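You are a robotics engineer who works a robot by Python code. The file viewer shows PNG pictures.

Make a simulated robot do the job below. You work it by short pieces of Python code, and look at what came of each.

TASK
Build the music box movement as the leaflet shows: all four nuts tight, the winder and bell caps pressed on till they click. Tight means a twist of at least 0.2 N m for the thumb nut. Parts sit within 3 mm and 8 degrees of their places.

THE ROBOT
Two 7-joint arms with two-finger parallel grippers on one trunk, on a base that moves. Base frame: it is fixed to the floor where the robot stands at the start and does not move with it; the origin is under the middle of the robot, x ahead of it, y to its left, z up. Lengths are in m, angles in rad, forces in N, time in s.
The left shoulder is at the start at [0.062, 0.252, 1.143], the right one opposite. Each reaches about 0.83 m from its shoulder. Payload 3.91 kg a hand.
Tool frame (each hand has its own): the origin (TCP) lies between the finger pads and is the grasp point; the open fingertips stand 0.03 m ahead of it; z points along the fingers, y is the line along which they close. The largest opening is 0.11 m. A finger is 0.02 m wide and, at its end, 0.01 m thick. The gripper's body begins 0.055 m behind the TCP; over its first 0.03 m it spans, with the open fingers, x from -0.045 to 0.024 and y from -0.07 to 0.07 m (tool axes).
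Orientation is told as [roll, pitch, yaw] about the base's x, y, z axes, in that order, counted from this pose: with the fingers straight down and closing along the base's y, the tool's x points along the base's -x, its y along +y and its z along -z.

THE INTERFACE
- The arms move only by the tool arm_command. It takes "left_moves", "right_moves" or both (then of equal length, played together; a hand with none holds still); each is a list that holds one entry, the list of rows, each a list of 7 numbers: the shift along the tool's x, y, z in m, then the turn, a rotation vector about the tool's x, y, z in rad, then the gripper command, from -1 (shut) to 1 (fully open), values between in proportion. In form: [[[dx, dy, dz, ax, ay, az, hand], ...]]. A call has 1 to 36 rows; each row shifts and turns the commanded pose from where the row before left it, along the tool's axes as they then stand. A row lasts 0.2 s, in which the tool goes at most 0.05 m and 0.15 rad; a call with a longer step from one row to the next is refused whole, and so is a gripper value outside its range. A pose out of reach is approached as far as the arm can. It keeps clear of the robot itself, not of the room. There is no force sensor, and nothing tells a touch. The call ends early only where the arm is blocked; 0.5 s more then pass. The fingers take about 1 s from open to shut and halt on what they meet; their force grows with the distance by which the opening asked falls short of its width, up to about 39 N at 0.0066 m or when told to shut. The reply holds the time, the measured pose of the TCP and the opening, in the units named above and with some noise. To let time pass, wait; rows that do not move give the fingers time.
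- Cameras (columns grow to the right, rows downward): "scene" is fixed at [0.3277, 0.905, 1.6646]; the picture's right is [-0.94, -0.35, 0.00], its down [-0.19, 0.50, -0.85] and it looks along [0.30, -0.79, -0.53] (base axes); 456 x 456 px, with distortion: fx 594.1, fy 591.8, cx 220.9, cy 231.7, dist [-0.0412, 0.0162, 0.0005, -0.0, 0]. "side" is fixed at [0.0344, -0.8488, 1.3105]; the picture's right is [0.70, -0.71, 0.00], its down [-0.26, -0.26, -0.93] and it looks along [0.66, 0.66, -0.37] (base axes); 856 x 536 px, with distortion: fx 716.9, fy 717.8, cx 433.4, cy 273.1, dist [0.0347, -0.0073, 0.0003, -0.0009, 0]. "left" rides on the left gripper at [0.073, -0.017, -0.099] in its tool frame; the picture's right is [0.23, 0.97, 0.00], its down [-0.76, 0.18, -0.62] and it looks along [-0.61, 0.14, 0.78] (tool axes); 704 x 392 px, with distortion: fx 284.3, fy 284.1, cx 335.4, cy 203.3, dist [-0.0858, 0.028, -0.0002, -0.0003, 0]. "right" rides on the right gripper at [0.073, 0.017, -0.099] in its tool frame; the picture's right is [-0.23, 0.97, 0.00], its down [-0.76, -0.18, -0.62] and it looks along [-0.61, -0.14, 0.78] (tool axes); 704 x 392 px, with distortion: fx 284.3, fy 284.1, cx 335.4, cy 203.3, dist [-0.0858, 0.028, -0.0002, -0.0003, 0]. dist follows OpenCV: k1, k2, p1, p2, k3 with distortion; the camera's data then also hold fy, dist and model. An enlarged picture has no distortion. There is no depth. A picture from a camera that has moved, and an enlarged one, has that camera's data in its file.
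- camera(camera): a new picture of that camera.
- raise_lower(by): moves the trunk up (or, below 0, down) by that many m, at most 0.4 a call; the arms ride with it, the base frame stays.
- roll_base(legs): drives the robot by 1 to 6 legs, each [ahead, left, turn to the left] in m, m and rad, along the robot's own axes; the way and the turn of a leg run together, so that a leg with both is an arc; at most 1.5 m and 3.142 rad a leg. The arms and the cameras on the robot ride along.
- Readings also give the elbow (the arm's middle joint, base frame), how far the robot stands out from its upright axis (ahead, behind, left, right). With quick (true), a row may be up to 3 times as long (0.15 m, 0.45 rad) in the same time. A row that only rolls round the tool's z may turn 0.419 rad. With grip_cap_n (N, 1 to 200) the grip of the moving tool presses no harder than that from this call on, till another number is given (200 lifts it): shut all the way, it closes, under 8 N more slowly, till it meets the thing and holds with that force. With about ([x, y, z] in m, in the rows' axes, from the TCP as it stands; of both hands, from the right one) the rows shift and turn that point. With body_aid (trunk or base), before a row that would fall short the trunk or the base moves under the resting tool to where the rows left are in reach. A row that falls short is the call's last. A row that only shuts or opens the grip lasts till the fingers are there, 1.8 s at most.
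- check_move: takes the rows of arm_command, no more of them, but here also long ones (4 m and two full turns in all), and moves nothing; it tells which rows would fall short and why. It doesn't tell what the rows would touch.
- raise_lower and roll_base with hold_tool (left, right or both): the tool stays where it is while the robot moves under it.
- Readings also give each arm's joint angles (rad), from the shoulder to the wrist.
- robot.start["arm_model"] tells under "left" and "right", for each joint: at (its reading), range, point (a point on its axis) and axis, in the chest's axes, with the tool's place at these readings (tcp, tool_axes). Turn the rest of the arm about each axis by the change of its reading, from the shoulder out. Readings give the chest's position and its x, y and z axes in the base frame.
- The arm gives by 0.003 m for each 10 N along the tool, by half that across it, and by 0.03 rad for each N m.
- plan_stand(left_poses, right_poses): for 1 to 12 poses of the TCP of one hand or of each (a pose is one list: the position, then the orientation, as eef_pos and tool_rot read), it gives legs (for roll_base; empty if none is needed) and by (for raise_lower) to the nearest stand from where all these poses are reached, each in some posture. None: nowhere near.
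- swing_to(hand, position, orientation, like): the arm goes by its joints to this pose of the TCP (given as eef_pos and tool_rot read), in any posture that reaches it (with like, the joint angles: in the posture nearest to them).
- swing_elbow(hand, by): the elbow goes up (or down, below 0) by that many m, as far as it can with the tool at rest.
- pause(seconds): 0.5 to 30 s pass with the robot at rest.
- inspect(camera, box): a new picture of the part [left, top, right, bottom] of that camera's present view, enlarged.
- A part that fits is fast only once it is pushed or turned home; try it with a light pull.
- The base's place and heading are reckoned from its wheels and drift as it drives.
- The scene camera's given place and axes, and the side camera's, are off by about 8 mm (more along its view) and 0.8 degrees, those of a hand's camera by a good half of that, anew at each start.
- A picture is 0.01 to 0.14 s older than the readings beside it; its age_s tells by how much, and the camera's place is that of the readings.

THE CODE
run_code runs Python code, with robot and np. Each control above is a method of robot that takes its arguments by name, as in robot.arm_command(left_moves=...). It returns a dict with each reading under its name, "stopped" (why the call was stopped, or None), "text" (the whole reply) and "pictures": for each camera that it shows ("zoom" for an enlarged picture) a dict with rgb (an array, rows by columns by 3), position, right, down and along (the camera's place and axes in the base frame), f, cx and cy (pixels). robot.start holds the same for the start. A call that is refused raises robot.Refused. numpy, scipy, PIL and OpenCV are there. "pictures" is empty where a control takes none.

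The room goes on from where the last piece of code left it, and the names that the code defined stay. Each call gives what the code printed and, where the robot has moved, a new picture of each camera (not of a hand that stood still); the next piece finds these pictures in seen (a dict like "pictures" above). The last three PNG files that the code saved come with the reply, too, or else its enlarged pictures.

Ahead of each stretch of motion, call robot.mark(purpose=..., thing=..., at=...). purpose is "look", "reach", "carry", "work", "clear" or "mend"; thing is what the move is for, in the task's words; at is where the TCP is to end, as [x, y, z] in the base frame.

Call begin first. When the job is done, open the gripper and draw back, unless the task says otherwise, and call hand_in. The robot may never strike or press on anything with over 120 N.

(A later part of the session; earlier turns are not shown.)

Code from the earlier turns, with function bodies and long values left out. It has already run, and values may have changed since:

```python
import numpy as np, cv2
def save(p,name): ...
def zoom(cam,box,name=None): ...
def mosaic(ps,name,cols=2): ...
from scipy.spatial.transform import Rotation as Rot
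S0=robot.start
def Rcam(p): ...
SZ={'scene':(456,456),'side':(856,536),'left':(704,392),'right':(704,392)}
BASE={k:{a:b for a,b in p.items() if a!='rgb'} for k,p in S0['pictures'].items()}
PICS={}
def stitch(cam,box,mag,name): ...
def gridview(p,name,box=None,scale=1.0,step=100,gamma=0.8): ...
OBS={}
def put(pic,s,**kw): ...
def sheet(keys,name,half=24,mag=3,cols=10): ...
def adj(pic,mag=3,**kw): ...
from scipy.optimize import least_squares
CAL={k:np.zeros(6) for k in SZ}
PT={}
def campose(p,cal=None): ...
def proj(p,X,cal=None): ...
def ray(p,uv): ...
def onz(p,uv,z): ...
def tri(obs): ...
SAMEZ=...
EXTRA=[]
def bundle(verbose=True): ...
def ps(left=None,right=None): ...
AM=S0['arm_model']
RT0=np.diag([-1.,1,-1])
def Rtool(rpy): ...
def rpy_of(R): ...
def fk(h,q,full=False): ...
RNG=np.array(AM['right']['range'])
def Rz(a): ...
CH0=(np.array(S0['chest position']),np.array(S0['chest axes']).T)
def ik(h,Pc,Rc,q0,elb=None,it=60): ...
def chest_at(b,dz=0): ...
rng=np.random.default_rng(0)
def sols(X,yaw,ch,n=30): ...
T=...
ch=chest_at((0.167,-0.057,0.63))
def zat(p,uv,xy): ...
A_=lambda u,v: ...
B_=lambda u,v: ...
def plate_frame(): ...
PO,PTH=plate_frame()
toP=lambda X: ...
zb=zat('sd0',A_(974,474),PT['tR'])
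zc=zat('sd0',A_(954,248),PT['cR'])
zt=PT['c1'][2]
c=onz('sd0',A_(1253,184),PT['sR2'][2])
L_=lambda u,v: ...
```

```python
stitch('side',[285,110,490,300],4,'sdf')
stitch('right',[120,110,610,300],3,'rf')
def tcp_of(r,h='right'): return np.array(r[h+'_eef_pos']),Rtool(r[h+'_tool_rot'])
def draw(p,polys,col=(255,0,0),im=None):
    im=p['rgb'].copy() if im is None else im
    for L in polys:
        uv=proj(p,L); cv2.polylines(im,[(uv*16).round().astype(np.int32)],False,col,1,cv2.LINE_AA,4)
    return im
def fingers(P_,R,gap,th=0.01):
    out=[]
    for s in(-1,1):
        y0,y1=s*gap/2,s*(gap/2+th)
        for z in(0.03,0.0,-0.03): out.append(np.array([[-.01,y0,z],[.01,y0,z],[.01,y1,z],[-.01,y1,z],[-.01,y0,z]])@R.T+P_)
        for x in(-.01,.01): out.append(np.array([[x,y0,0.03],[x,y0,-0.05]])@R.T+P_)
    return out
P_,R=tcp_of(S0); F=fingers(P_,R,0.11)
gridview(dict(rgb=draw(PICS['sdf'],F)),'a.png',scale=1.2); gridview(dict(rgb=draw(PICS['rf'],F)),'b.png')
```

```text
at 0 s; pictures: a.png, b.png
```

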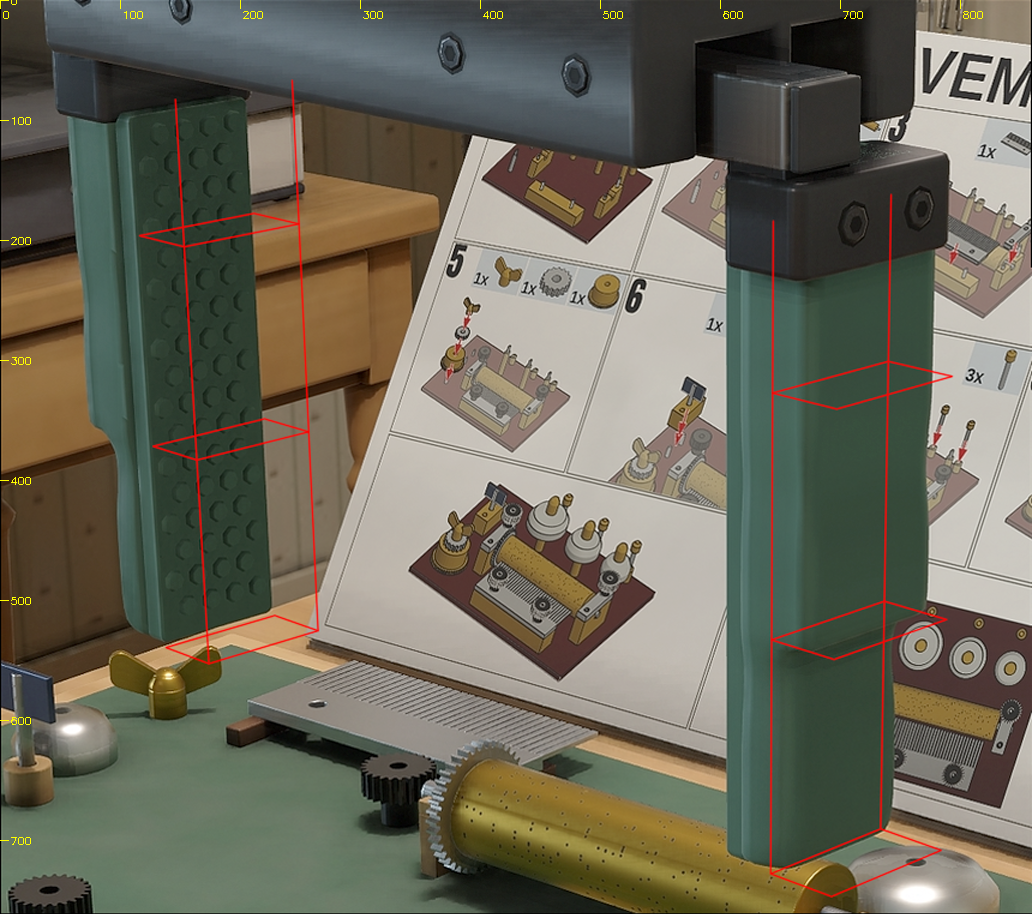

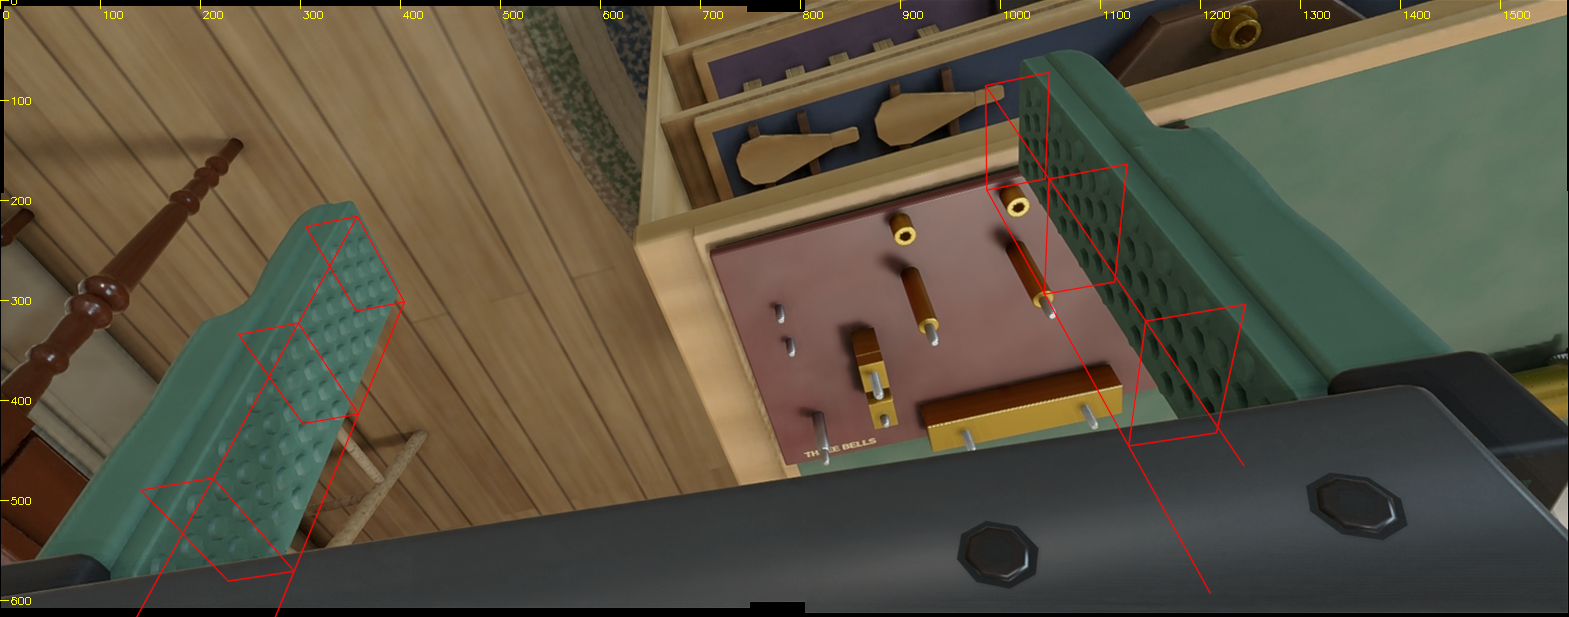

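```python
def ik_sw(X,R,ch,sw,q0):
    c,C=ch; q=np.array(q0,float)
    def swv(q):
        pt=fk('right',q,True)[3]@C.T; S,E,W=pt[1],pt[3],pt[5]
        d=(W-S)/np.linalg.norm(W-S); up=np.array([0,0,1.])-d*d[2]; up/=np.linalg.norm(up); rt=np.cross(d,up)
        return np.arctan2((E-S)@rt,(E-S)@up)
    def f(q):
        p,Rt=fk('right',q); return np.r_[c+C@p-X,0.3*Rot.from_matrix(C@Rt@R.T).as_rotvec(),0.05*(swv(q)-sw)]
    s=least_squares(f,np.clip(q,RNG[:,0]+.04,RNG[:,1]-.04),bounds=(RNG[:,0]+.03,RNG[:,1]-.03)); return s.x,np.linalg.norm(s.fun[:6]),np.degrees(swv(s.x))
q=np.array(S0['right_joint angles'])
X1=np.array([0.43,-0.46,1.10]); R1=Rtool([0,0,1.5])
for sw in(-60,-30,0,30,50,70,90):
    q,e,s=ik_sw(X1,R1,CH0,np.radians(sw),q); print(sw,q.round(2),round(e,4),round(s),CH0[0]+CH0[1]@fk('right',q,True)[3][3])
    if sw==70: Q1=q.copy()
# camera in the tool frame (as given)
P_,R=tcp_of(S0); b=BASE['right']; MR=Rcam(b); print(R.T@MR, R.T@(b['position']-P_))
def virt(X,Rt): 
    Rc=Rt@(RT0.T@MR); return dict(cam='right',position=X+Rt@[0.073,0.017,-0.099],right=Rc[:,0],down=Rc[:,1],along=Rc[:,2],f=284.3,cx=335.4,cy=203.3)
print(proj(virt(X1,R1),[[0.29,-0.25,0.2],[0.29,0.25,0.2],[0.29,0,0.2],[0,-0.29,0.2],[0.47,0,0.83],[0.47,0,0]]))
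chA=chest_at((0.137,0.093,0.49)); q=Q1
for n,X,yaw in[('cyl',T['cyl'],1.66),('cylp',(0.643,-0.379,0.9),4.8),('comb',T['comb'],4.8),('combp',(0.69,-0.37,0.92),1.66),('sL',T['sL'],4.8),('wind',T['wind'],3.14),('cap',(0.53,0.05,0.87),3.14),('k1',T['k1'],3.14),('arb',T['arb'],3.14)]:
    q,e,s=ik_sw(np.array(X),Rtool([0,0,yaw]),chA,np.radians(70),np.r_[Q1[:6],np.pi-yaw+0.2]); print(n,q.round(2),round(e,4),round(s))
```

```text
-60 [ 2.68 -0.33  1.89  1.79  0.98  1.38  0.33] 0.0 -60 [ 0.3268 -0.1721  1.331 ]
-30 [ 2.94 -0.19  2.21  1.79  0.69  1.15  0.55] 0.0014 -38 [ 0.2803 -0.2124  1.393 ]
0 [ 2.94 -0.17  2.23  1.77  0.67  1.15  0.57] 0.0067 -37 [ 0.281  -0.2191  1.3933]
30 [ 2.94 -0.15  2.24  1.75  0.65  1.15  0.59] 0.0123 -35 [ 0.2818 -0.2264  1.3934]
50 [ 2.94 -0.13  2.26  1.73  0.63  1.14  0.61] 0.0163 -34 [ 0.2822 -0.2316  1.3935]
70 [ 2.94 -0.11  2.28  1.72  0.61  1.14  0.62] 0.0206 -33 [ 0.2827 -0.2372  1.3935]
90 [ 2.94 -0.09  2.29  1.7   0.59  1.14  0.65] 0.0252 -32 [ 0.2831 -0.2433  1.3934]
[[-0.2297 -0.7601 -0.6079]
 [ 0.9732 -0.18   -0.143 ]
 [-0.0007 -0.6244  0.781 ]] [ 0.0754  0.0183 -0.0986]
[[392.7491  72.8555]
 [412.3341 191.2196]
 [403.8767 140.1065]
 [485.5517  29.6288]
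 [377.4495 290.107 ]
 [354.9725 131.2301]]
cyl [2.61 0.06 2.54 1.69 0.8  0.7  0.9 ] 0.0102 -27
cylp [ 2.94  0.65  2.12  1.8   0.52  0.56 -2.76] 0.0133 -16
comb [ 2.33 -0.21  2.54  1.16  0.81  0.97 -1.72] 0.0048 -37
combp [2.94 0.65 2.2  1.65 0.33 0.66 0.63] 0.0151 -12
sL [ 2.38 -0.37  2.54  1.41  1.04  1.09 -1.85] 0.1219 -40
wind [ 2.29 -0.37  2.54  1.02  0.82  1.06  0.18] 0.0115 -39
cap [ 2.64 -0.37  2.54  2.43  1.65  0.87 -1.31] 0.1016 -41
k1 [ 2.94  0.46  1.98  2.3   1.22  0.46 -1.85] 0.0117 -25
arb [ 2.94  1.03  2.17  1.04  0.13  0.99 -0.86] 0.0253 -7
at 0 s; pictures: none, as the robot has not moved
```

```python
for base_q in([1.5,0.9,-1.2,1.6,1.5,-1.7,0],[1.5,0.9,-1.2,1.6,-1.6,1.7,0]):
  print('----')
  for sw in (70,90,110):
    best=min([ik_sw(X1,R1,CH0,np.radians(sw),base_q[:6]+[j]) for j in(-2,0,2)],key=lambda s:s[1]); q=best[0]; print(sw,q.round(2),round(best[1],4),round(best[2]),CH0[0]+CH0[1]@fk('right',q,True)[3][3])
  for n,X,yaw in[('cyl',T['cyl'],1.66),('cyl',T['cyl'],-1.48),('cylp',(0.643,-0.379,0.9),-1.48),('cylp',(0.643,-0.379,0.9),1.66),('comb',T['comb'],-1.48),('comb',T['comb'],1.66),('combp',(0.69,-0.37,0.92),1.66),('wind',T['wind'],0),('cap',(0.53,0.05,0.87),0),('k1',T['k1'],0),('arb',T['arb'],0)]:
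    q,e,s=min([ik_sw(np.array(X),Rtool([0,0,yaw]),chA,np.radians(85),base_q[:6]+[j]) for j in(-2,0,2)],key=lambda s:s[1]); print(n,yaw,q.round(2),round(e,4),round(s))
print(fk('right',S0['left_joint angles']))
```

```text
----
70 [ 2.94  1.28 -2.22  1.78  1.85 -1.76 -1.05] 0.004 89 [ 0.1505 -0.5627  1.2259]
90 [ 2.94  1.29 -2.2   1.79  1.85 -1.77 -1.05] 0.0 90 [ 0.1474 -0.5645  1.2223]
110 [ 2.14  1.33 -1.25  1.79  1.7  -1.98 -1.  ] 0.0009 105 [ 0.1687 -0.5674  1.164 ]
cyl 1.66 [ 1.91  1.25 -1.62  1.69  1.51 -1.41 -0.72] 0.0 85
cyl -1.48 [ 1.91  1.25 -1.62  1.69  1.51 -1.41  2.42] 0.0 85
cylp -1.48 [ 2.05  2.05 -1.74  1.83 -1.62  1.43 -1.39] 0.0 85
cylp 1.66 [-1.09  1.09  1.4   1.83  1.52 -1.43 -1.39] 0.0 85
comb -1.48 [ 1.93  0.68 -1.66  1.19  1.56 -1.4   2.48] 0.0 85
comb 1.66 [ 1.93  0.68 -1.66  1.19  1.56 -1.4  -0.66] 0.0 85
combp 1.66 [ 1.98  1.92 -1.64  1.7   1.57 -1.46 -1.38] 0.0 85
wind 0 [ 1.95  0.45 -1.68  1.11 -1.57  1.41 -1.98] 0.0 85
cap 0 [ 1.93  1.02 -1.8   2.44  1.3  -1.41  1.94] 0.0 85
k1 0 [ 2.01  2.35 -1.72  2.32  1.47 -1.44  0.47] 0.0 85
arb 0 [ 2.03  1.88 -1.68  1.21  1.61 -1.47 -0.19] 0.0 85
----
70 [ 2.94  1.27 -2.22  1.78 -1.29  1.76  2.09] 0.004 89 [ 0.1506 -0.5626  1.226 ]
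90 [ 2.93  1.29 -2.2   1.79 -1.3   1.77  2.09] 0.0 90 [ 0.1476 -0.5645  1.2223]
110 [ 2.14  1.33 -1.25  1.79 -1.44  1.98  2.14] 0.0009 106 [ 0.1688 -0.5674  1.1639]
cyl 1.66 [ 1.91  1.25 -1.62  1.69 -1.63  1.41  2.42] 0.0 85
cyl -1.48 [ 1.91  1.25 -1.62  1.69 -1.63  1.41 -0.72] 0.0 85
cylp -1.48 [-1.09  1.09  1.4   1.83 -1.62  1.43 -1.39] 0.0 85
cylp 1.66 [-1.09  1.09  1.4   1.83 -1.62  1.43  1.75] 0.0 85
comb -1.48 [ 1.93  0.68 -1.66  1.19 -1.59  1.4  -0.66] 0.0 85
comb 1.66 [ 1.93  0.68 -1.66  1.19 -1.59  1.4   2.48] 0.0 85
combp 1.66 [ 1.98  1.92 -1.64  1.7  -1.57  1.46  1.76] 0.0 85
wind 0 [ 1.95  0.45 -1.68  1.11 -1.57  1.41 -1.98] 0.0 85
cap 0 [ 1.93  1.02 -1.8   2.44 -1.84  1.41 -1.2 ] 0.0 85
k1 0 [ 2.01  2.34 -1.72  2.32 -1.67  1.44 -2.68] 0.0 85
arb 0 [-1.11  1.26  1.46  1.21 -1.53  1.47  2.95] 0.0 85
(array([ 0.5052, -0.1618,  0.1528]), array([[-0.8975,  0.0001,  0.4409],
       [-0.0001,  1.    , -0.0003],
       [-0.4409, -0.0003, -0.8975]]))
at 0 s; pictures: none, as the robot has not moved
```

```python
X1=np.array([0.44,-0.46,1.06]); R1=Rtool([0,0,1.4])
qa,e,s=ik_sw(X1,R1,CH0,np.radians(98),[2.2,1.3,-1.4,1.8,1.7,-1.85,-1.0]); print(qa.round(2),e,s)
robot.mark(purpose='reach',thing='cylinder',at=X1.tolist())
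try:
    r=robot.swing_to(hand='right',position=X1.tolist(),orientation=[0,0,1.4],like=qa.round(3).tolist()); print(r['text']); LAST=r
except robot.Refused as ex: print('refused',ex)
```

```text
[ 2.28  1.35 -1.55  1.8   1.69 -1.82 -0.93] 2.4215521548326403e-11 98.0000000372677
time_s: 11.8
left_eef_pos: [0.5657, 0.1617, 1.0653]
left_tool_rot: [0.0, 0.0, 0.002]
left_finger_gap: 0.1098
left_joint angles: [2.066, 0.487, -1.29, 1.428, 1.564, -1.873, 0.946]
left_elbow: [0.3697, 0.3812, 1.1644]
right_eef_pos: [0.4395, -0.4612, 1.0604]
right_tool_rot: [-0.004, -0.001, 1.402]
right_finger_gap: 0.1101
right_joint angles: [2.173, 1.344, -1.422, 1.808, 1.67, -1.841, -0.922]
right_elbow: [0.1639, -0.5707, 1.1617]
trunk travel left (down, up): [-0.406, 0.108]
robot x, y, heading: [0.0022, -0.0017, 0.001]
stands out: [0.617, 0.288, 0.458, 0.635]
chest position: [0.0441, 0.0001, 1.1526]
chest axes: [[0.8979, 0.0, -0.4402], [0.0, 1.0, 0.0], [0.4402, 0.0, 0.8979]]
at 12 s; pictures: scene, right, side
```

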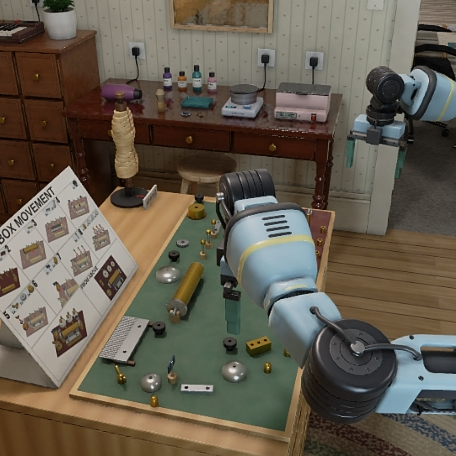

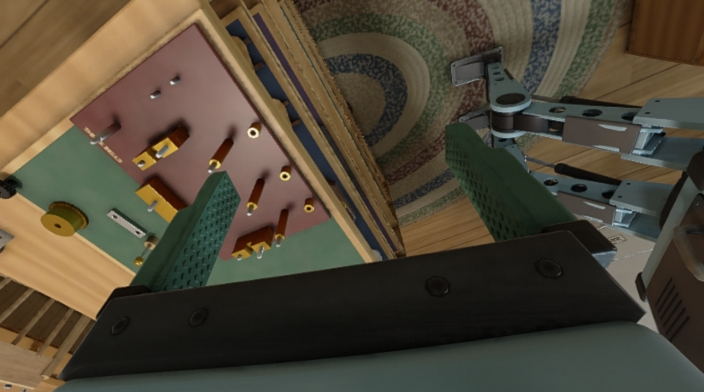

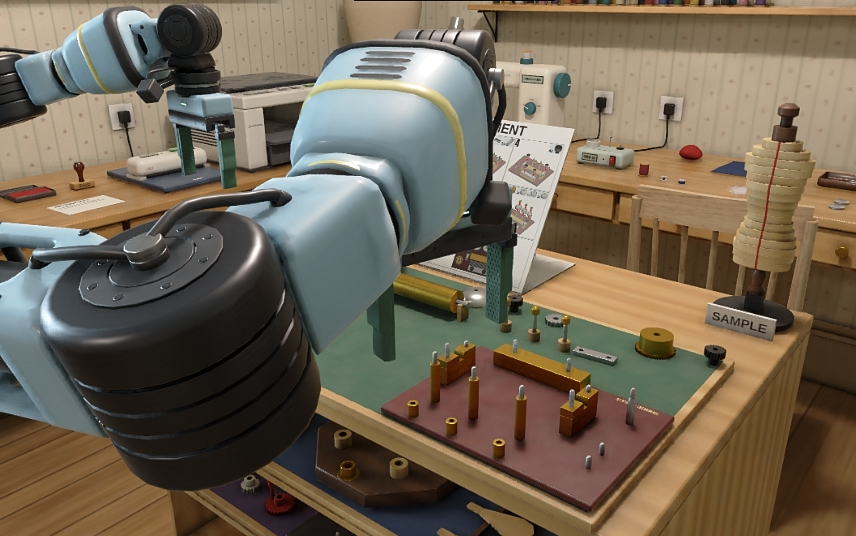

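```python
stitch('right',[420,20,704,260],2.5,'legs'); gridview(PICS['legs'],'a.png')
stitch('right',[0,50,330,275],4,'r1')
def pred(pic,names):
    for n in names: OBS[(pic,n)]=proj(PICS[pic],PT[n])
N1='gp1 gp2 arb tR uR cR p1 p2 p3 k1 k2 k3 tL uL sR1 sR2 bar nD'.split()
pred('r1',N1); sheet([('r1',n) for n in N1],'b.png',half=40,mag=2,cols=9)
p=PICS['r1']; P_,R=tcp_of(LAST); print(R.T@Rcam(p), R.T@(p['position']-P_))
```

```text
[[-0.2274 -0.7621 -0.6063]
 [ 0.9738 -0.1771 -0.1428]
 [ 0.0014 -0.6228  0.7823]] [ 0.072   0.0187 -0.0974]
at 12 s; pictures: a.png, b.png
```

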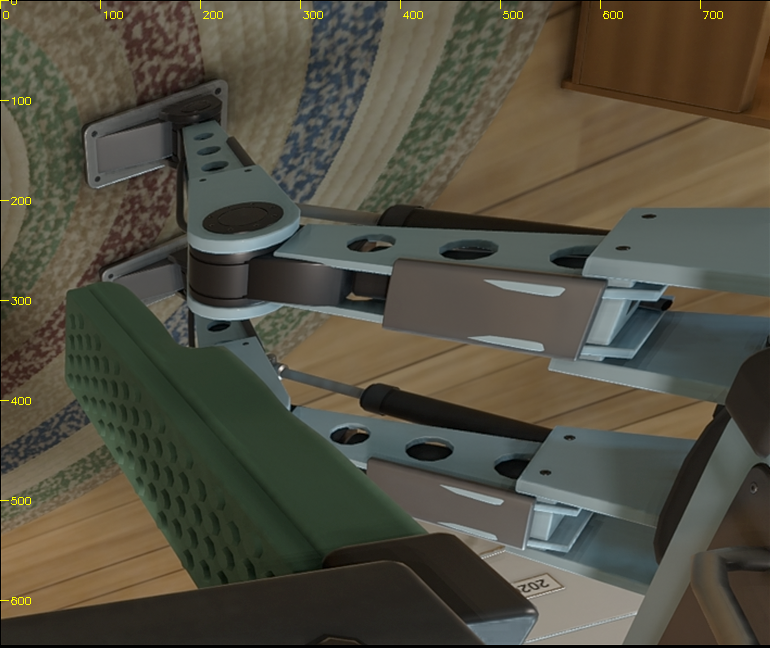

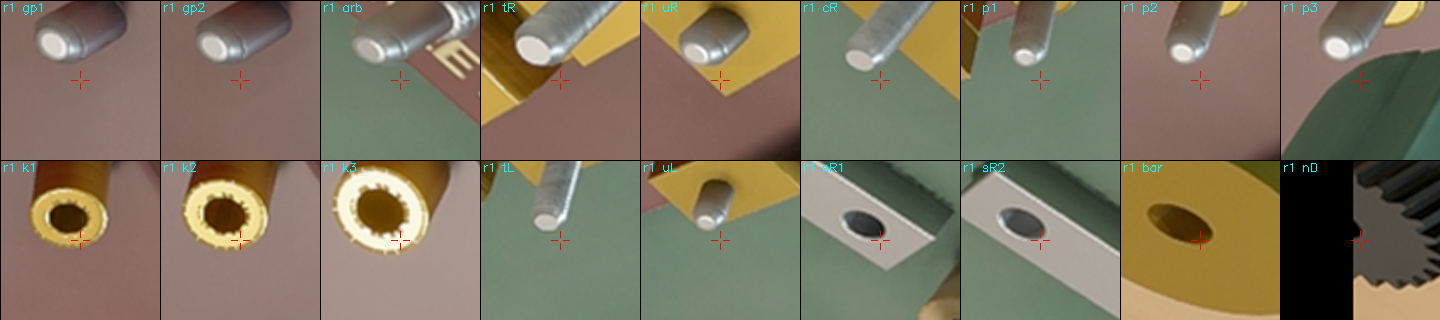

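```python
def setsheet(keys,pos,half,mag,cols):
    n=2*half*mag
    for i,(k,xy) in enumerate(zip(keys,pos)):
        if xy is None: OBS.pop(k,None); continue
        OBS[k]=OBS[k]+(np.array(xy,float)-[i%cols*n+n/2,i//cols*n+n/2])/mag
setsheet([('r1',n) for n in N1],[(50,44),(211,46),(367,48),(533,49),(695,50),(858,59),(1024,57),(1182,53),(1337,47),(69,218),(226,215),(381,212),(545,222),(706,222),(863,223),(1022,224),(1180,223),None],40,2,9)
bundle(False)
for uv in[(85,128),(88,187),(228,80),(103,275)]: print('foot',onz('legs',uv,0.02))
for uv,y in[((188,245),-0.15),((188,305),-0.07),((188,275),-0.11),((243,217),-0.15)]:
    p=PICS['legs']; d=ray(p,uv)[0]; o=campose(p)[0]; print('knee',o+d*(y-o[1])/d[1])
for n in('tL','gp1','nD','c1'): print(n,PT[n])
```

```text
scene [ 2.  -5.5 -2.5 10.9 -0.6 13.2] [3.7 2.6 4.1 1.1 2.3 1.9]
side [-1.5 -2.3 -2.6 -1.   3.1  2.8] [1.5 2.2 1.6 0.8 2.5 1. ]
left [-4.9  1.8  8.6  0.3  6.1 -1. ] [1.8 1.8 2.2 2.3 2.1 2.1]
right [-1.   0.9 -0.1  9.6  9.4 -2.6] [0.5 1.5 1.8 1.  1.7 2. ]
l0 rms 0.11 []
r0 rms 0.37 []
r0b rms 0.25 []
r1 rms 0.43 []
sc0 rms 0.22 []
sd0 rms 0.26 []
foot [ 0.0931 -0.1573  0.02  ]
foot [ 0.1004 -0.072   0.02  ]
foot [-0.1009 -0.1435  0.02  ]
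foot [0.0967 0.0787 0.02  ]
knee [ 0.1326 -0.15    0.4496]
knee [ 0.1281 -0.07    0.4286]
knee [ 0.1293 -0.11    0.4367]
knee [ 0.0739 -0.15    0.4335]
tL [ 0.6196 -0.2947  0.9003]
gp1 [ 0.594  -0.523   0.8605]
nD [ 0.9243 -0.5088  0.8572]
c1 [0.821  0.1436 0.8493]
at 12 s; pictures: none, as the robot has not moved
```

```python
EP={0:np.zeros(6)}; EPOCH=0; EPC=np.array([0.65,-0.2,0.9])
def campose(p,cal=None):
    cal=CAL if cal is None else cal
    c=cal[p['cam']]; R=p.get('_R')
    if R is None: U,_,Vt=np.linalg.svd(Rcam(p)); R=p['_R']=U@Vt
    o=np.array(p['position'])+R@c[:3]; R=R@Rot.from_rotvec(c[3:]).as_matrix()
    e=p.get('ep',0)
    if e:
        v=cal.get(('ep',e),EP[e]); Q=Rot.from_rotvec(v[3:]).as_matrix(); o=EPC+Q@(o-EPC)+v[:3]; R=Q@R
    return o,R
_st=stitch
def stitch(cam,box,mag,name):
    p=_st(cam,box,mag,name); p['ep']=EPOCH if cam in('left','right') else 0; return p
def base_to(x,y,th):
    global LAST,EPOCH
    x0,y0,t0=LAST['robot x, y, heading']; d=th-t0
    D=Rz(-t0-d/2)@[x-x0,y-y0,0]*(1 if abs(d)<1e-4 else (d/2)/np.sin(d/2))
    r=robot.roll_base(legs=[[float(D[0]),float(D[1]),float(d)]]); LAST=r
    EP[EPOCH+1]=EP[EPOCH].copy(); EPOCH+=1; print(r['text']); return r
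robot.mark(purpose='reach',thing='cylinder',at=[0.741,-0.166,1.06])
r=base_to(0.17,0.116,0.35)
```

```text
time_s: 14.0
left_eef_pos: [0.6428, 0.4623, 1.0669]
left_tool_rot: [0.001, 0.001, 0.35]
left_finger_gap: 0.1098
left_joint angles: [2.066, 0.487, -1.29, 1.428, 1.564, -1.873, 0.946]
left_elbow: [0.383, 0.6025, 1.1656]
right_eef_pos: [0.7366, -0.1647, 1.0609]
right_tool_rot: [0.003, 0.002, 1.748]
right_finger_gap: 0.1101
right_joint angles: [2.173, 1.34, -1.422, 1.806, 1.672, -1.847, -0.92]
right_elbow: [0.5121, -0.3599, 1.1644]
trunk travel left (down, up): [-0.407, 0.107]
robot x, y, heading: [0.169, 0.1193, 0.352]
stands out: [0.616, 0.288, 0.458, 0.635]
chest position: [0.2077, 0.1331, 1.1522]
chest axes: [[0.8446, 0.3053, -0.4397], [-0.3399, 0.9405, 0.0002], [0.4136, 0.1493, 0.8981]]
at 14 s; pictures: scene, right, left, side
```

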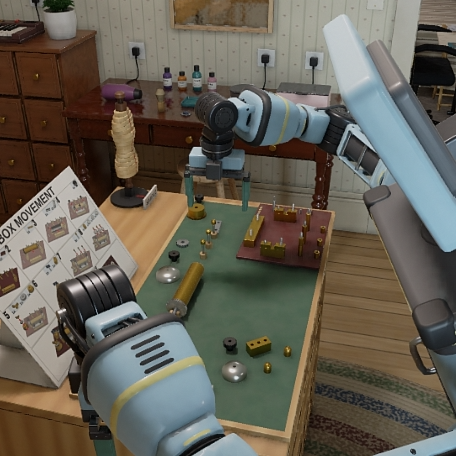

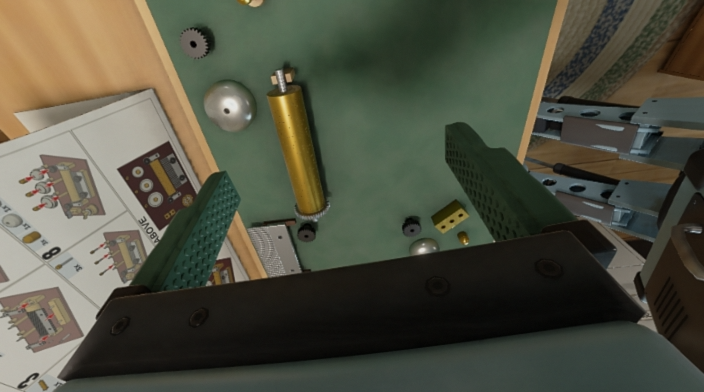

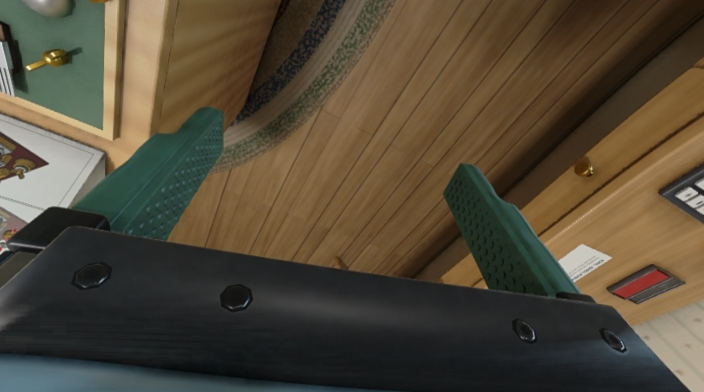

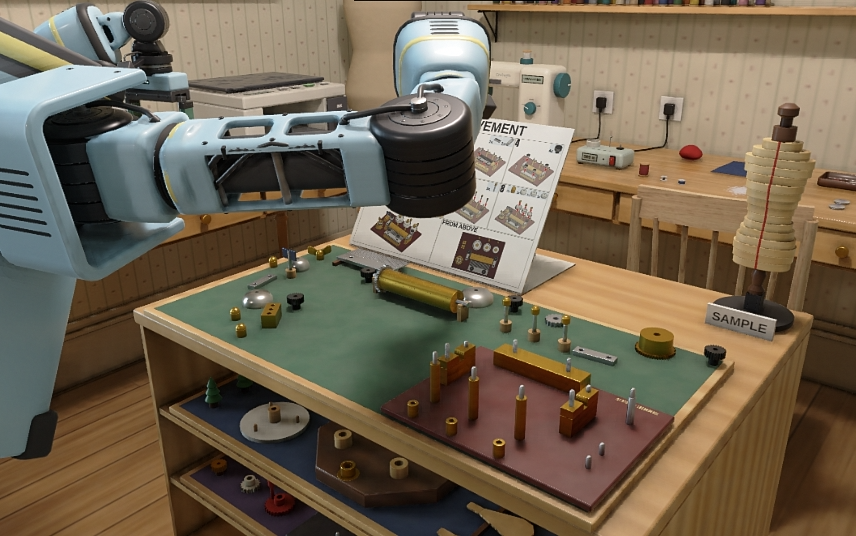

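```python
stitch('scene',[230,195,340,275],6,'sc1')
stitch('right',[170,0,490,275],4,'r2')
K=[('sc1',n) for n in 'gp1 gp2 arb tR uR cR cL p1 p2 p3 k1 k2 k3 tL uL'.split()]
K2=[('r2',n) for n in 'nC bL nB nA g1 g2 g3 c2'.split()]
for k in K+K2: OBS[k]=proj(PICS[k[0]],PT[k[1]])
sheet(K,'a.png',half=16,mag=5,cols=8)
gridview(PICS['r2'],'b.png')
stitch('side',[430,215,530,285],6,'lf')
Z=[zoom('right',[100,130,220,250]),zoom('side',[425,205,568,294])]; mosaic(Z,'c.png',2)
```

```text
at 14 s; pictures: a.png, b.png, c.png
```

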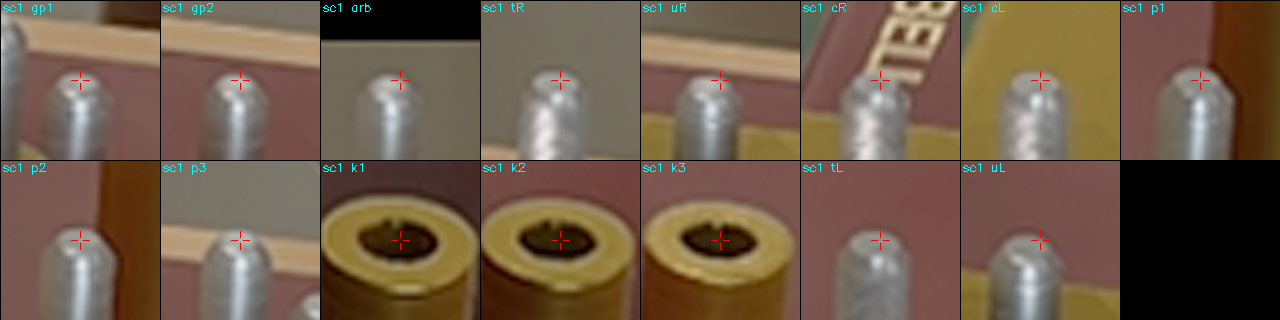

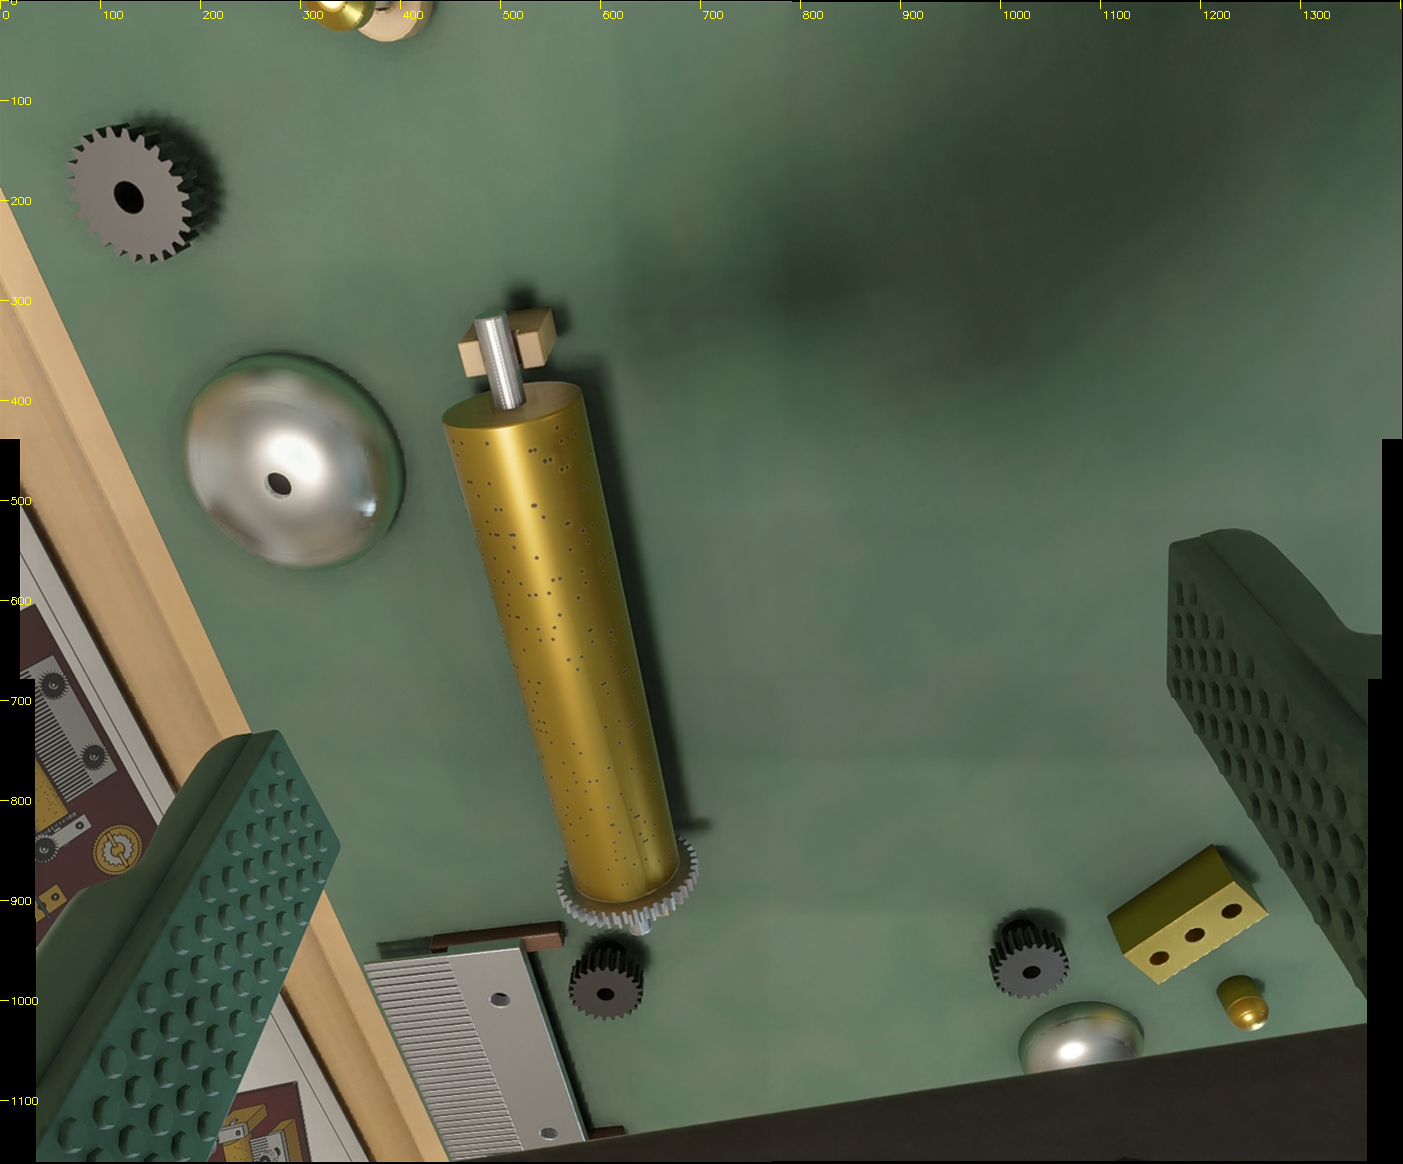

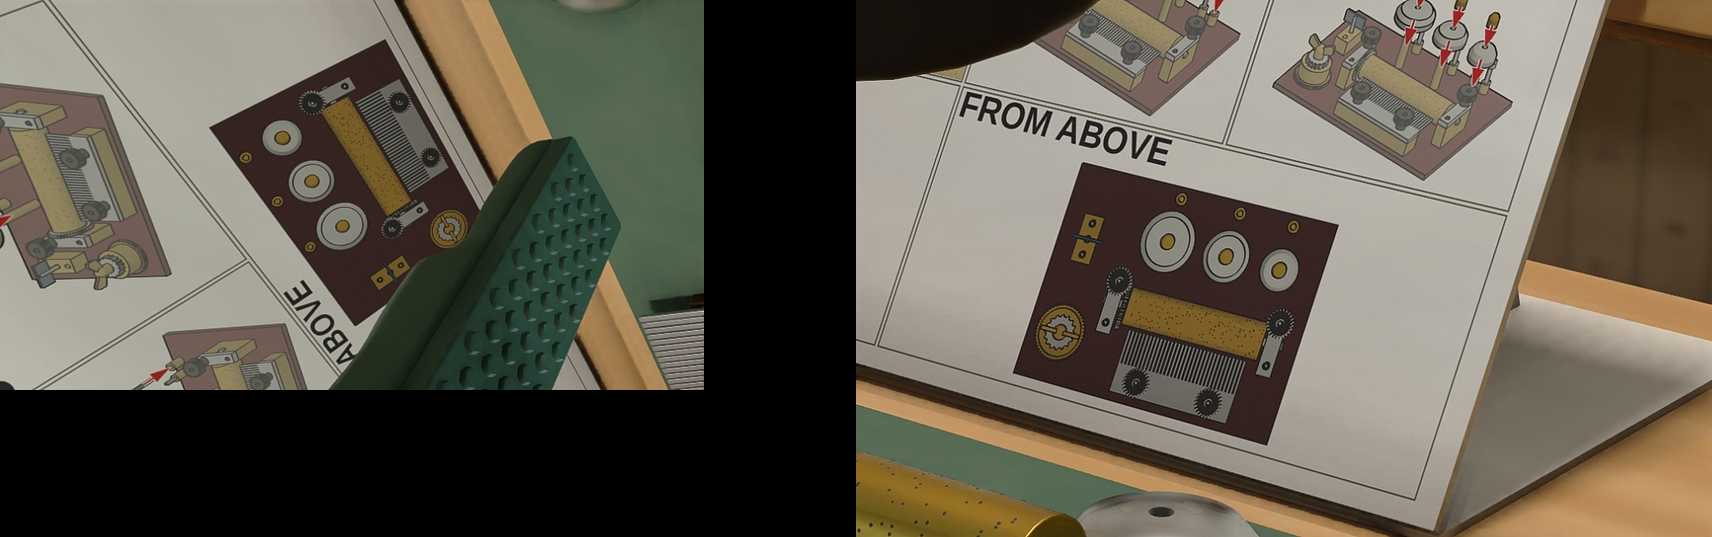

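```python
setsheet(K,[(78,83),(236,83),(390,83),(555,80),(711,84),(876,79),(1034,80),(1196,77),(79,238),(237,239),(398,241),(557,240),(718,240),(873,240),(1027,244)],16,5,8)
put('r2',1,nC=(129,197),bL=(279.5,485),nB=(605.5,994),nA=(1031.5,972),g1=(1231.5,910.5),g2=(1194.5,934.5),g3=(1159,958),c2=(500,999.5),c1=(548.5,1133.5))
def bundle(verbose=False):
    names=sorted({k[1] for k in OBS}); cams=list(SZ)+[('ep',e) for e in EP if e]
    cnt={n:[k for k in OBS if k[1]==n] for n in names}
    for n in names:
        if n not in PT: PT[n]=tri([(k[0],OBS[k]) for k in cnt[n]])[0] if len(cnt[n])>1 else onz(cnt[n][0][0],OBS[cnt[n][0]],0.88)
    get=lambda c: EP[c[1]] if isinstance(c,tuple) else CAL[c]
    nc=6*len(cams); x0=np.r_[np.concatenate([get(c) for c in cams]),np.concatenate([PT[n] for n in names])]
    pics=sorted({k[0] for k in OBS}); idx={n:i for i,n in enumerate(names)}
    G={pn:([k for k in OBS if k[0]==pn]) for pn in pics}; GI={pn:[idx[k[1]] for k in G[pn]] for pn in pics}; GO={pn:np.array([OBS[k] for k in G[pn]]) for pn in pics}
    def res(x,det=False):
        cal={c:x[6*i:6*i+6] for i,c in enumerate(cams)}; X=x[nc:].reshape(-1,3); r=[]; D={}
        for pn in pics:
            e=proj(PICS[pn],X[GI[pn]],cal)-GO[pn]; r.append(e.ravel()/PICS[pn].get('sig',0.6))
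            if det: D.update(zip(G[pn],e))
        if det: return D
        for c in cams:
            r.append(cal[c]/([.02,.02,.0003,.0003,.0003,.03] if isinstance(c,tuple) else np.repeat((0.006,0.01) if c in('scene','side') else (0.003,0.005),3)))
        for g in SAMEZ:
            z=np.array([X[idx[n],2] for n in g if n in idx])
            if len(z): r.append((z-z.mean())/0.0002)
        r.append((X[:,2]-0.87)/0.5)
        for fn in EXTRA: r.append(np.ravel(fn(cal,{n:X[idx[n]] for n in names})))
        return np.concatenate(r)
    s=least_squares(res,x0,x_scale=0.001,loss='soft_l1',f_scale=2.0)
    sd=np.sqrt(np.diag(np.linalg.inv(s.jac.T@s.jac)))
    for i,c in enumerate(cams):
        get(c)[:]=s.x[6*i:6*i+6]
        if c not in('left','scene','side') or verbose: print(c,(get(c)*1000).round(1),(sd[6*i:6*i+6]*1000).round(1))
    for n in names: PT[n]=s.x[nc:].reshape(-1,3)[idx[n]].copy()
    D=res(s.x,True)
    print('; '.join(f"{pn} {np.sqrt(np.mean([D[k]**2 for k in G[pn]])):.2f}"+''.join(f' {k[1]}{D[k].round(1).tolist()}' for k in G[pn] if np.abs(D[k]).max()>2.5) for pn in pics))
    if verbose:
        for n in names: print(n,PT[n],(sd[nc:].reshape(-1,3)[idx[n]]*1000).round(1),len(cnt[n]))
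bundle()
PO,PTH=plate_frame(); print(PO,PTH,PT['tL'])
zp=PT['tL'][2]-0.054
C=np.array([toP(onz('sd0',L_(*uv),zp)) for uv in[(1124,825),(498,531),(797,349),(1374,562)]]); print(C)
H=cv2.getPerspectiveTransform(np.float32([(226,163),(482,224),(412,444),(157,373)]),np.float32(np.c_[C[:,1]*4+700,C[:,0]*4+520]))
im=cv2.warpPerspective(Z[1]['rgb'],H,(1200,950),flags=cv2.INTER_CUBIC)
for n in 'tL uL tR uR cL cR p1 p2 p3 k1 k2 k3 gp1 gp2 arb'.split():
    a,b,_=toP(PT[n]); cv2.drawMarker(im,(int(b*4+700),int(a*4+520)),(255,0,0),cv2.MARKER_CROSS,12)
save((255*(im/255.)**0.7).astype(np.uint8),'a.png')
# cylinder
e1=tri([('sc0',B_(616,481)),('l0',L_(552,543))]); e2=tri([('sd0',((1284+.5)/1.5-.5+660,(555+.5)/1.5-.5+80)),('r2',(489,316))]); print(e1,e2)
```

```text
right [-1.   1.  -0.3  9.6  9.4 -2.5] [0.4 1.5 1.7 0.7 1.7 2. ]
('ep', 1) [-0.1 -1.2 -0.8 -0.1  0.1  0.4] [1.1 1.  0.2 0.3 0.3 0.8]
l0 0.10; r0 0.42; r0b 0.26; r1 0.47; r2 0.25; sc0 0.24; sc1 0.24; sd0 0.28
[ 0.6468 -0.3816  0.    ] 0.08402221227435211 [ 0.6195 -0.2949  0.9007]
[[-117.9 -168.3  846.7]
 [-119.2  110.8  846.7]
 [  85.3  111.8  846.7]
 [  83.1 -169.2  846.7]]
(array([0.7693, 0.0187, 0.8645]), [0.48, 0.48]) (array([ 0.789 , -0.178 ,  0.8628]), [0.03, 0.03])
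at 14 s; pictures: a.png
```

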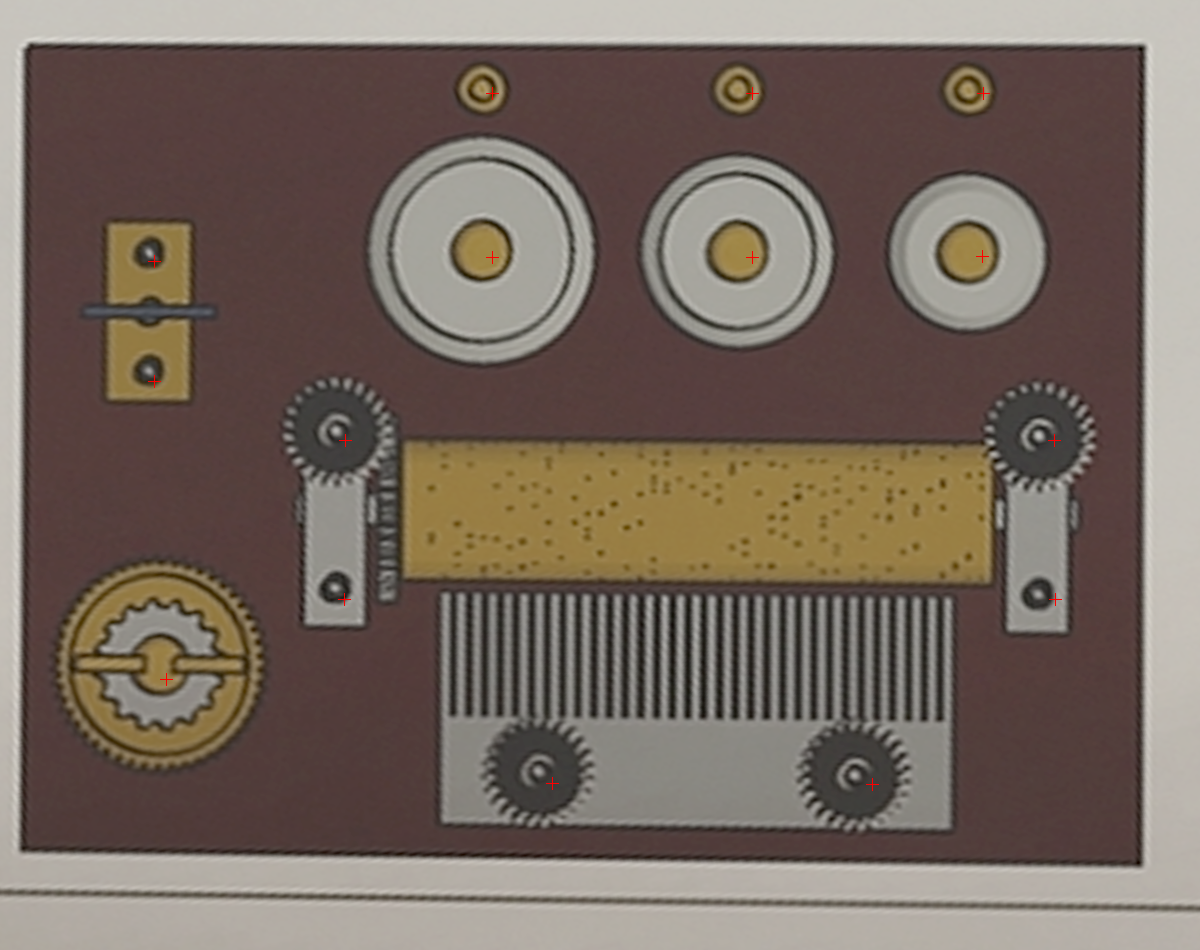

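```python
sa,sp=0.2277,0.6237; ca,cp=np.sqrt(1-sa*sa),np.sqrt(1-sp*sp)
MNT=np.array([[-sa,ca,0],[-cp*ca,-cp*sa,-sp],[-sp*ca,-sp*sa,cp]]).T; MP=np.array([0.07303,0.01708,-0.099])
def toolpose(p):
    cal=dict(CAL); cal['right']=np.zeros(6); o,Rc=campose(p,cal); R=Rc@MNT.T
    return o-R@MP,R
def circ(c,r,n=(0,0,1),N=48):
    n=np.array(n,float);n/=np.linalg.norm(n); u=np.cross(n,[1,0,0] if abs(n[0])<.9 else [0,1,0]);u/=np.linalg.norm(u);v=np.cross(n,u)
    t=np.linspace(0,2*np.pi,N+1)[:,None]; return np.array(c)+r*(np.cos(t)*u+np.sin(t)*v)
def cylmodel(c,d): # d points from the gear to the plain end
    L=[circ(c+d*s,r,d) for s,r in((-0.0988,.004),(0.0988,.004),(0.077,.004),(0.077,.018),(-0.072,.018),(-0.0777,.024),(-0.073,.024))]; return L
E1=np.array([0.7695,0.0187,0.8632]);E2=np.array([0.789,-0.178,0.863]); cc=(E1+E2)/2; cd=(E2-E1)/np.linalg.norm(E2-E1); print(cc,np.arctan2(-cd[1],-cd[0]))
p=PICS['r2']; P_,R=toolpose(p); print(P_,rpy_of(R))
im=draw(p,cylmodel(cc,cd)+fingers(P_,R,0.11)); 
a=gridview(dict(rgb=im),None,[150,280,750,1000],1.3); b=gridview(dict(rgb=im),None,[1120,480,1400,860],2.4)
c=gridview(dict(rgb=im),None,[130,700,410,1080],2.4)
save(a,'a.png'); mosaic([c,b],'b.png')
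gridview(dict(rgb=draw(PICS['sc0'],cylmodel(cc,cd))),'c.png',[420,470,720,900],2)
```

```text
[ 0.7792 -0.0796  0.8631] 1.669609203003653
[ 0.7344 -0.1658  1.0598] [-0.0009  0.0026  1.7481]
at 14 s; pictures: a.png, b.png, c.png
```

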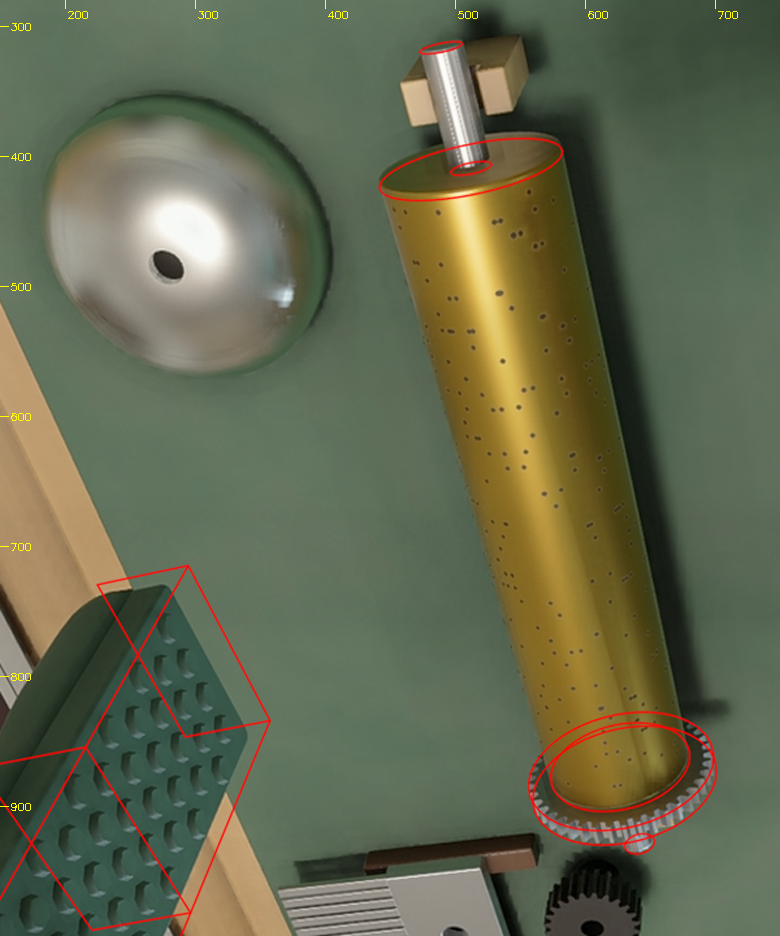

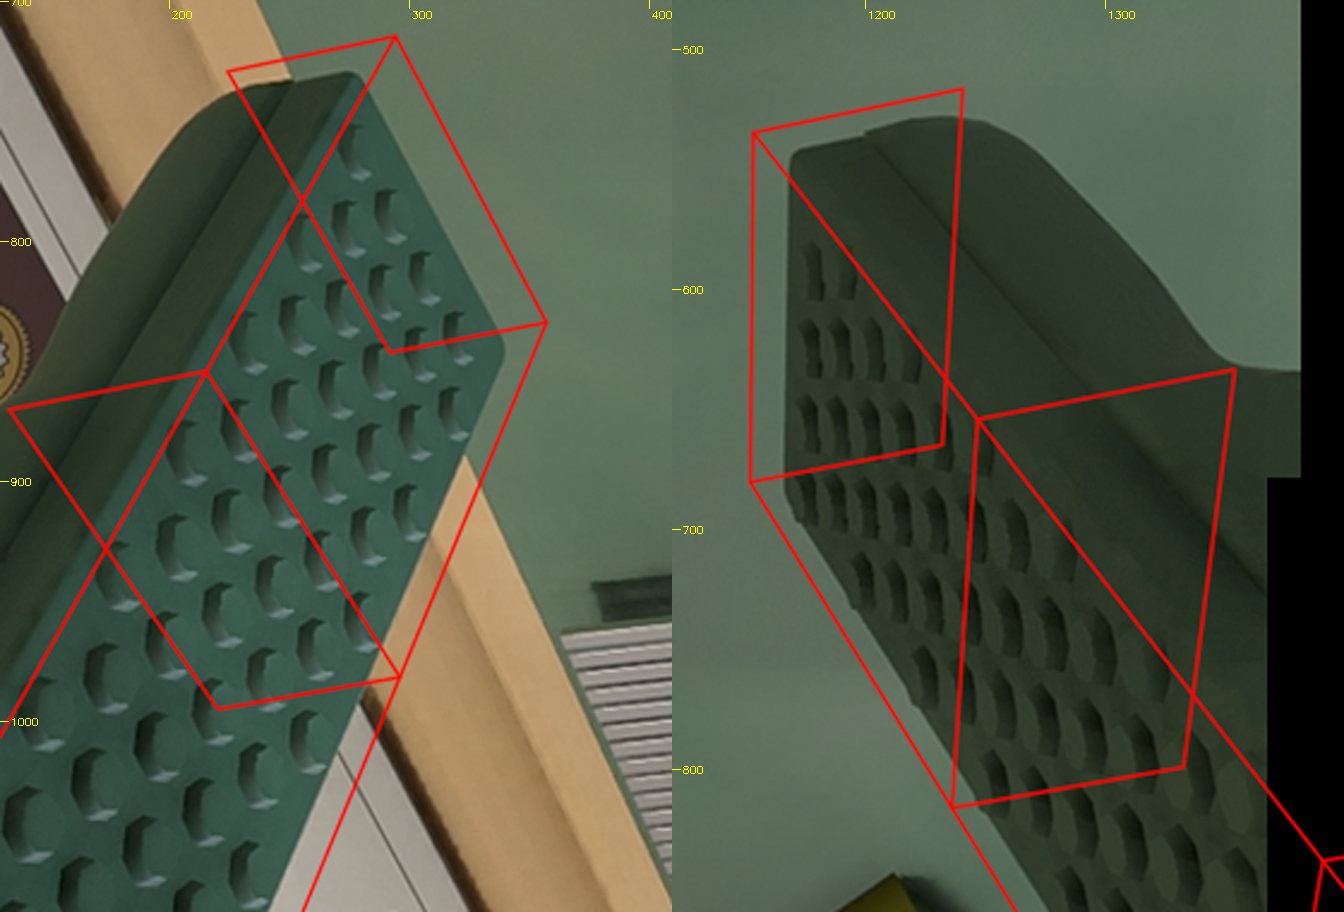

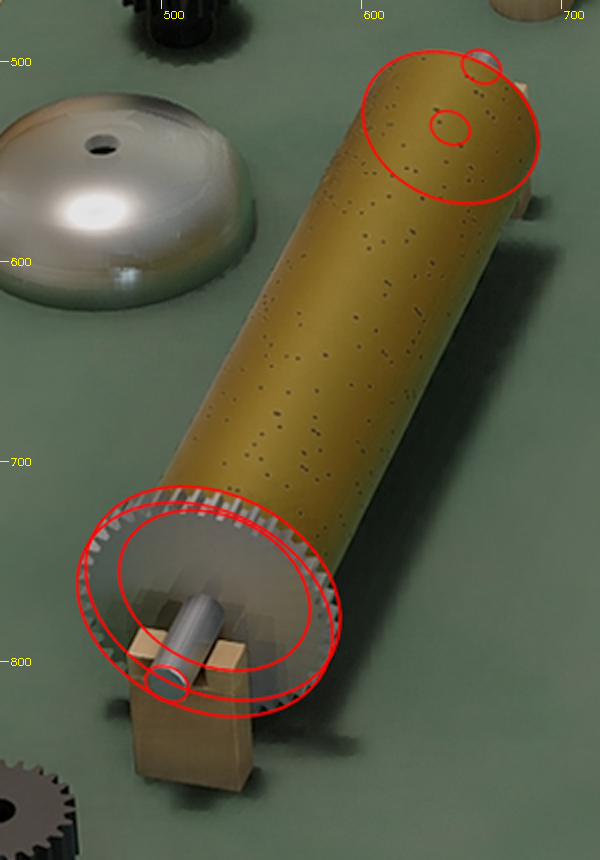

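```python
FP=np.array([[.01,-.0556,.03],[-.01,-.0556,.03],[.01,.0556,.03],[-.01,.0556,.03]]); FUV=np.array([(278,728.9),(341.4,844.7),(1169.3,542.6),(1166.7,686)])
def handpic(p): return dict(cam='right',position=MP,right=MNT[:,0],down=MNT[:,1],along=MNT[:,2],f=p['f'],cx=p['cx'],cy=p['cy'])
HP=handpic(PICS['r2'])
EXTRA[:]=[lambda cal,X:(proj(HP,FP,cal)-FUV)/1.5]
bundle(); print(proj(HP,FP)-FUV)
PO,PTH=plate_frame(); print(PO,PTH,PT['tL'],PT['nA'],PT['sL1'])
print(toolpose(PICS['r2'])[0],toolpose(PICS['r1'])[0],toolpose(PICS['r0'])[0])
e1=tri([('sc0',B_(616,481)),('l0',L_(552,543))]); e2=tri([('sd0',((1284+.5)/1.5-.5+660,(555+.5)/1.5-.5+80)),('r2',(489,316))]); print(e1,e2)
```

```text
right [-1.  -0.8  3.1 10.5 11.  -4.5] [0.2 0.2 0.2 0.5 0.9 1.2]
('ep', 1) [-1.3 -0.7 -0.8 -0.1  0.1 -0.2] [0.7 0.7 0.2 0.3 0.3 0.8]
l0 0.11; r0 0.41; r0b 0.27; r1 0.49; r2 0.24; sc0 0.25; sc1 0.25; sd0 0.28
[[ 0.2406 -3.329 ]
 [ 2.0036  1.9545]
 [-0.9291 -0.3135]
 [-1.2726  4.8813]]
[ 0.6462 -0.3808  0.    ] 0.08657794111509869 [ 0.6188 -0.2942  0.8972] [0.6287 0.0514 0.8544] [0.6293 0.1729 0.8406]
[ 0.7333 -0.1654  1.0599] [ 0.4382 -0.4601  1.0588] [ 0.3159 -0.5247  1.1803]
(array([0.7677, 0.0194, 0.861 ]), [0.48, 0.48]) (array([ 0.7877, -0.177 ,  0.8593]), [0.0, 0.0])
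at 14 s; pictures: none, as the robot has not moved
```

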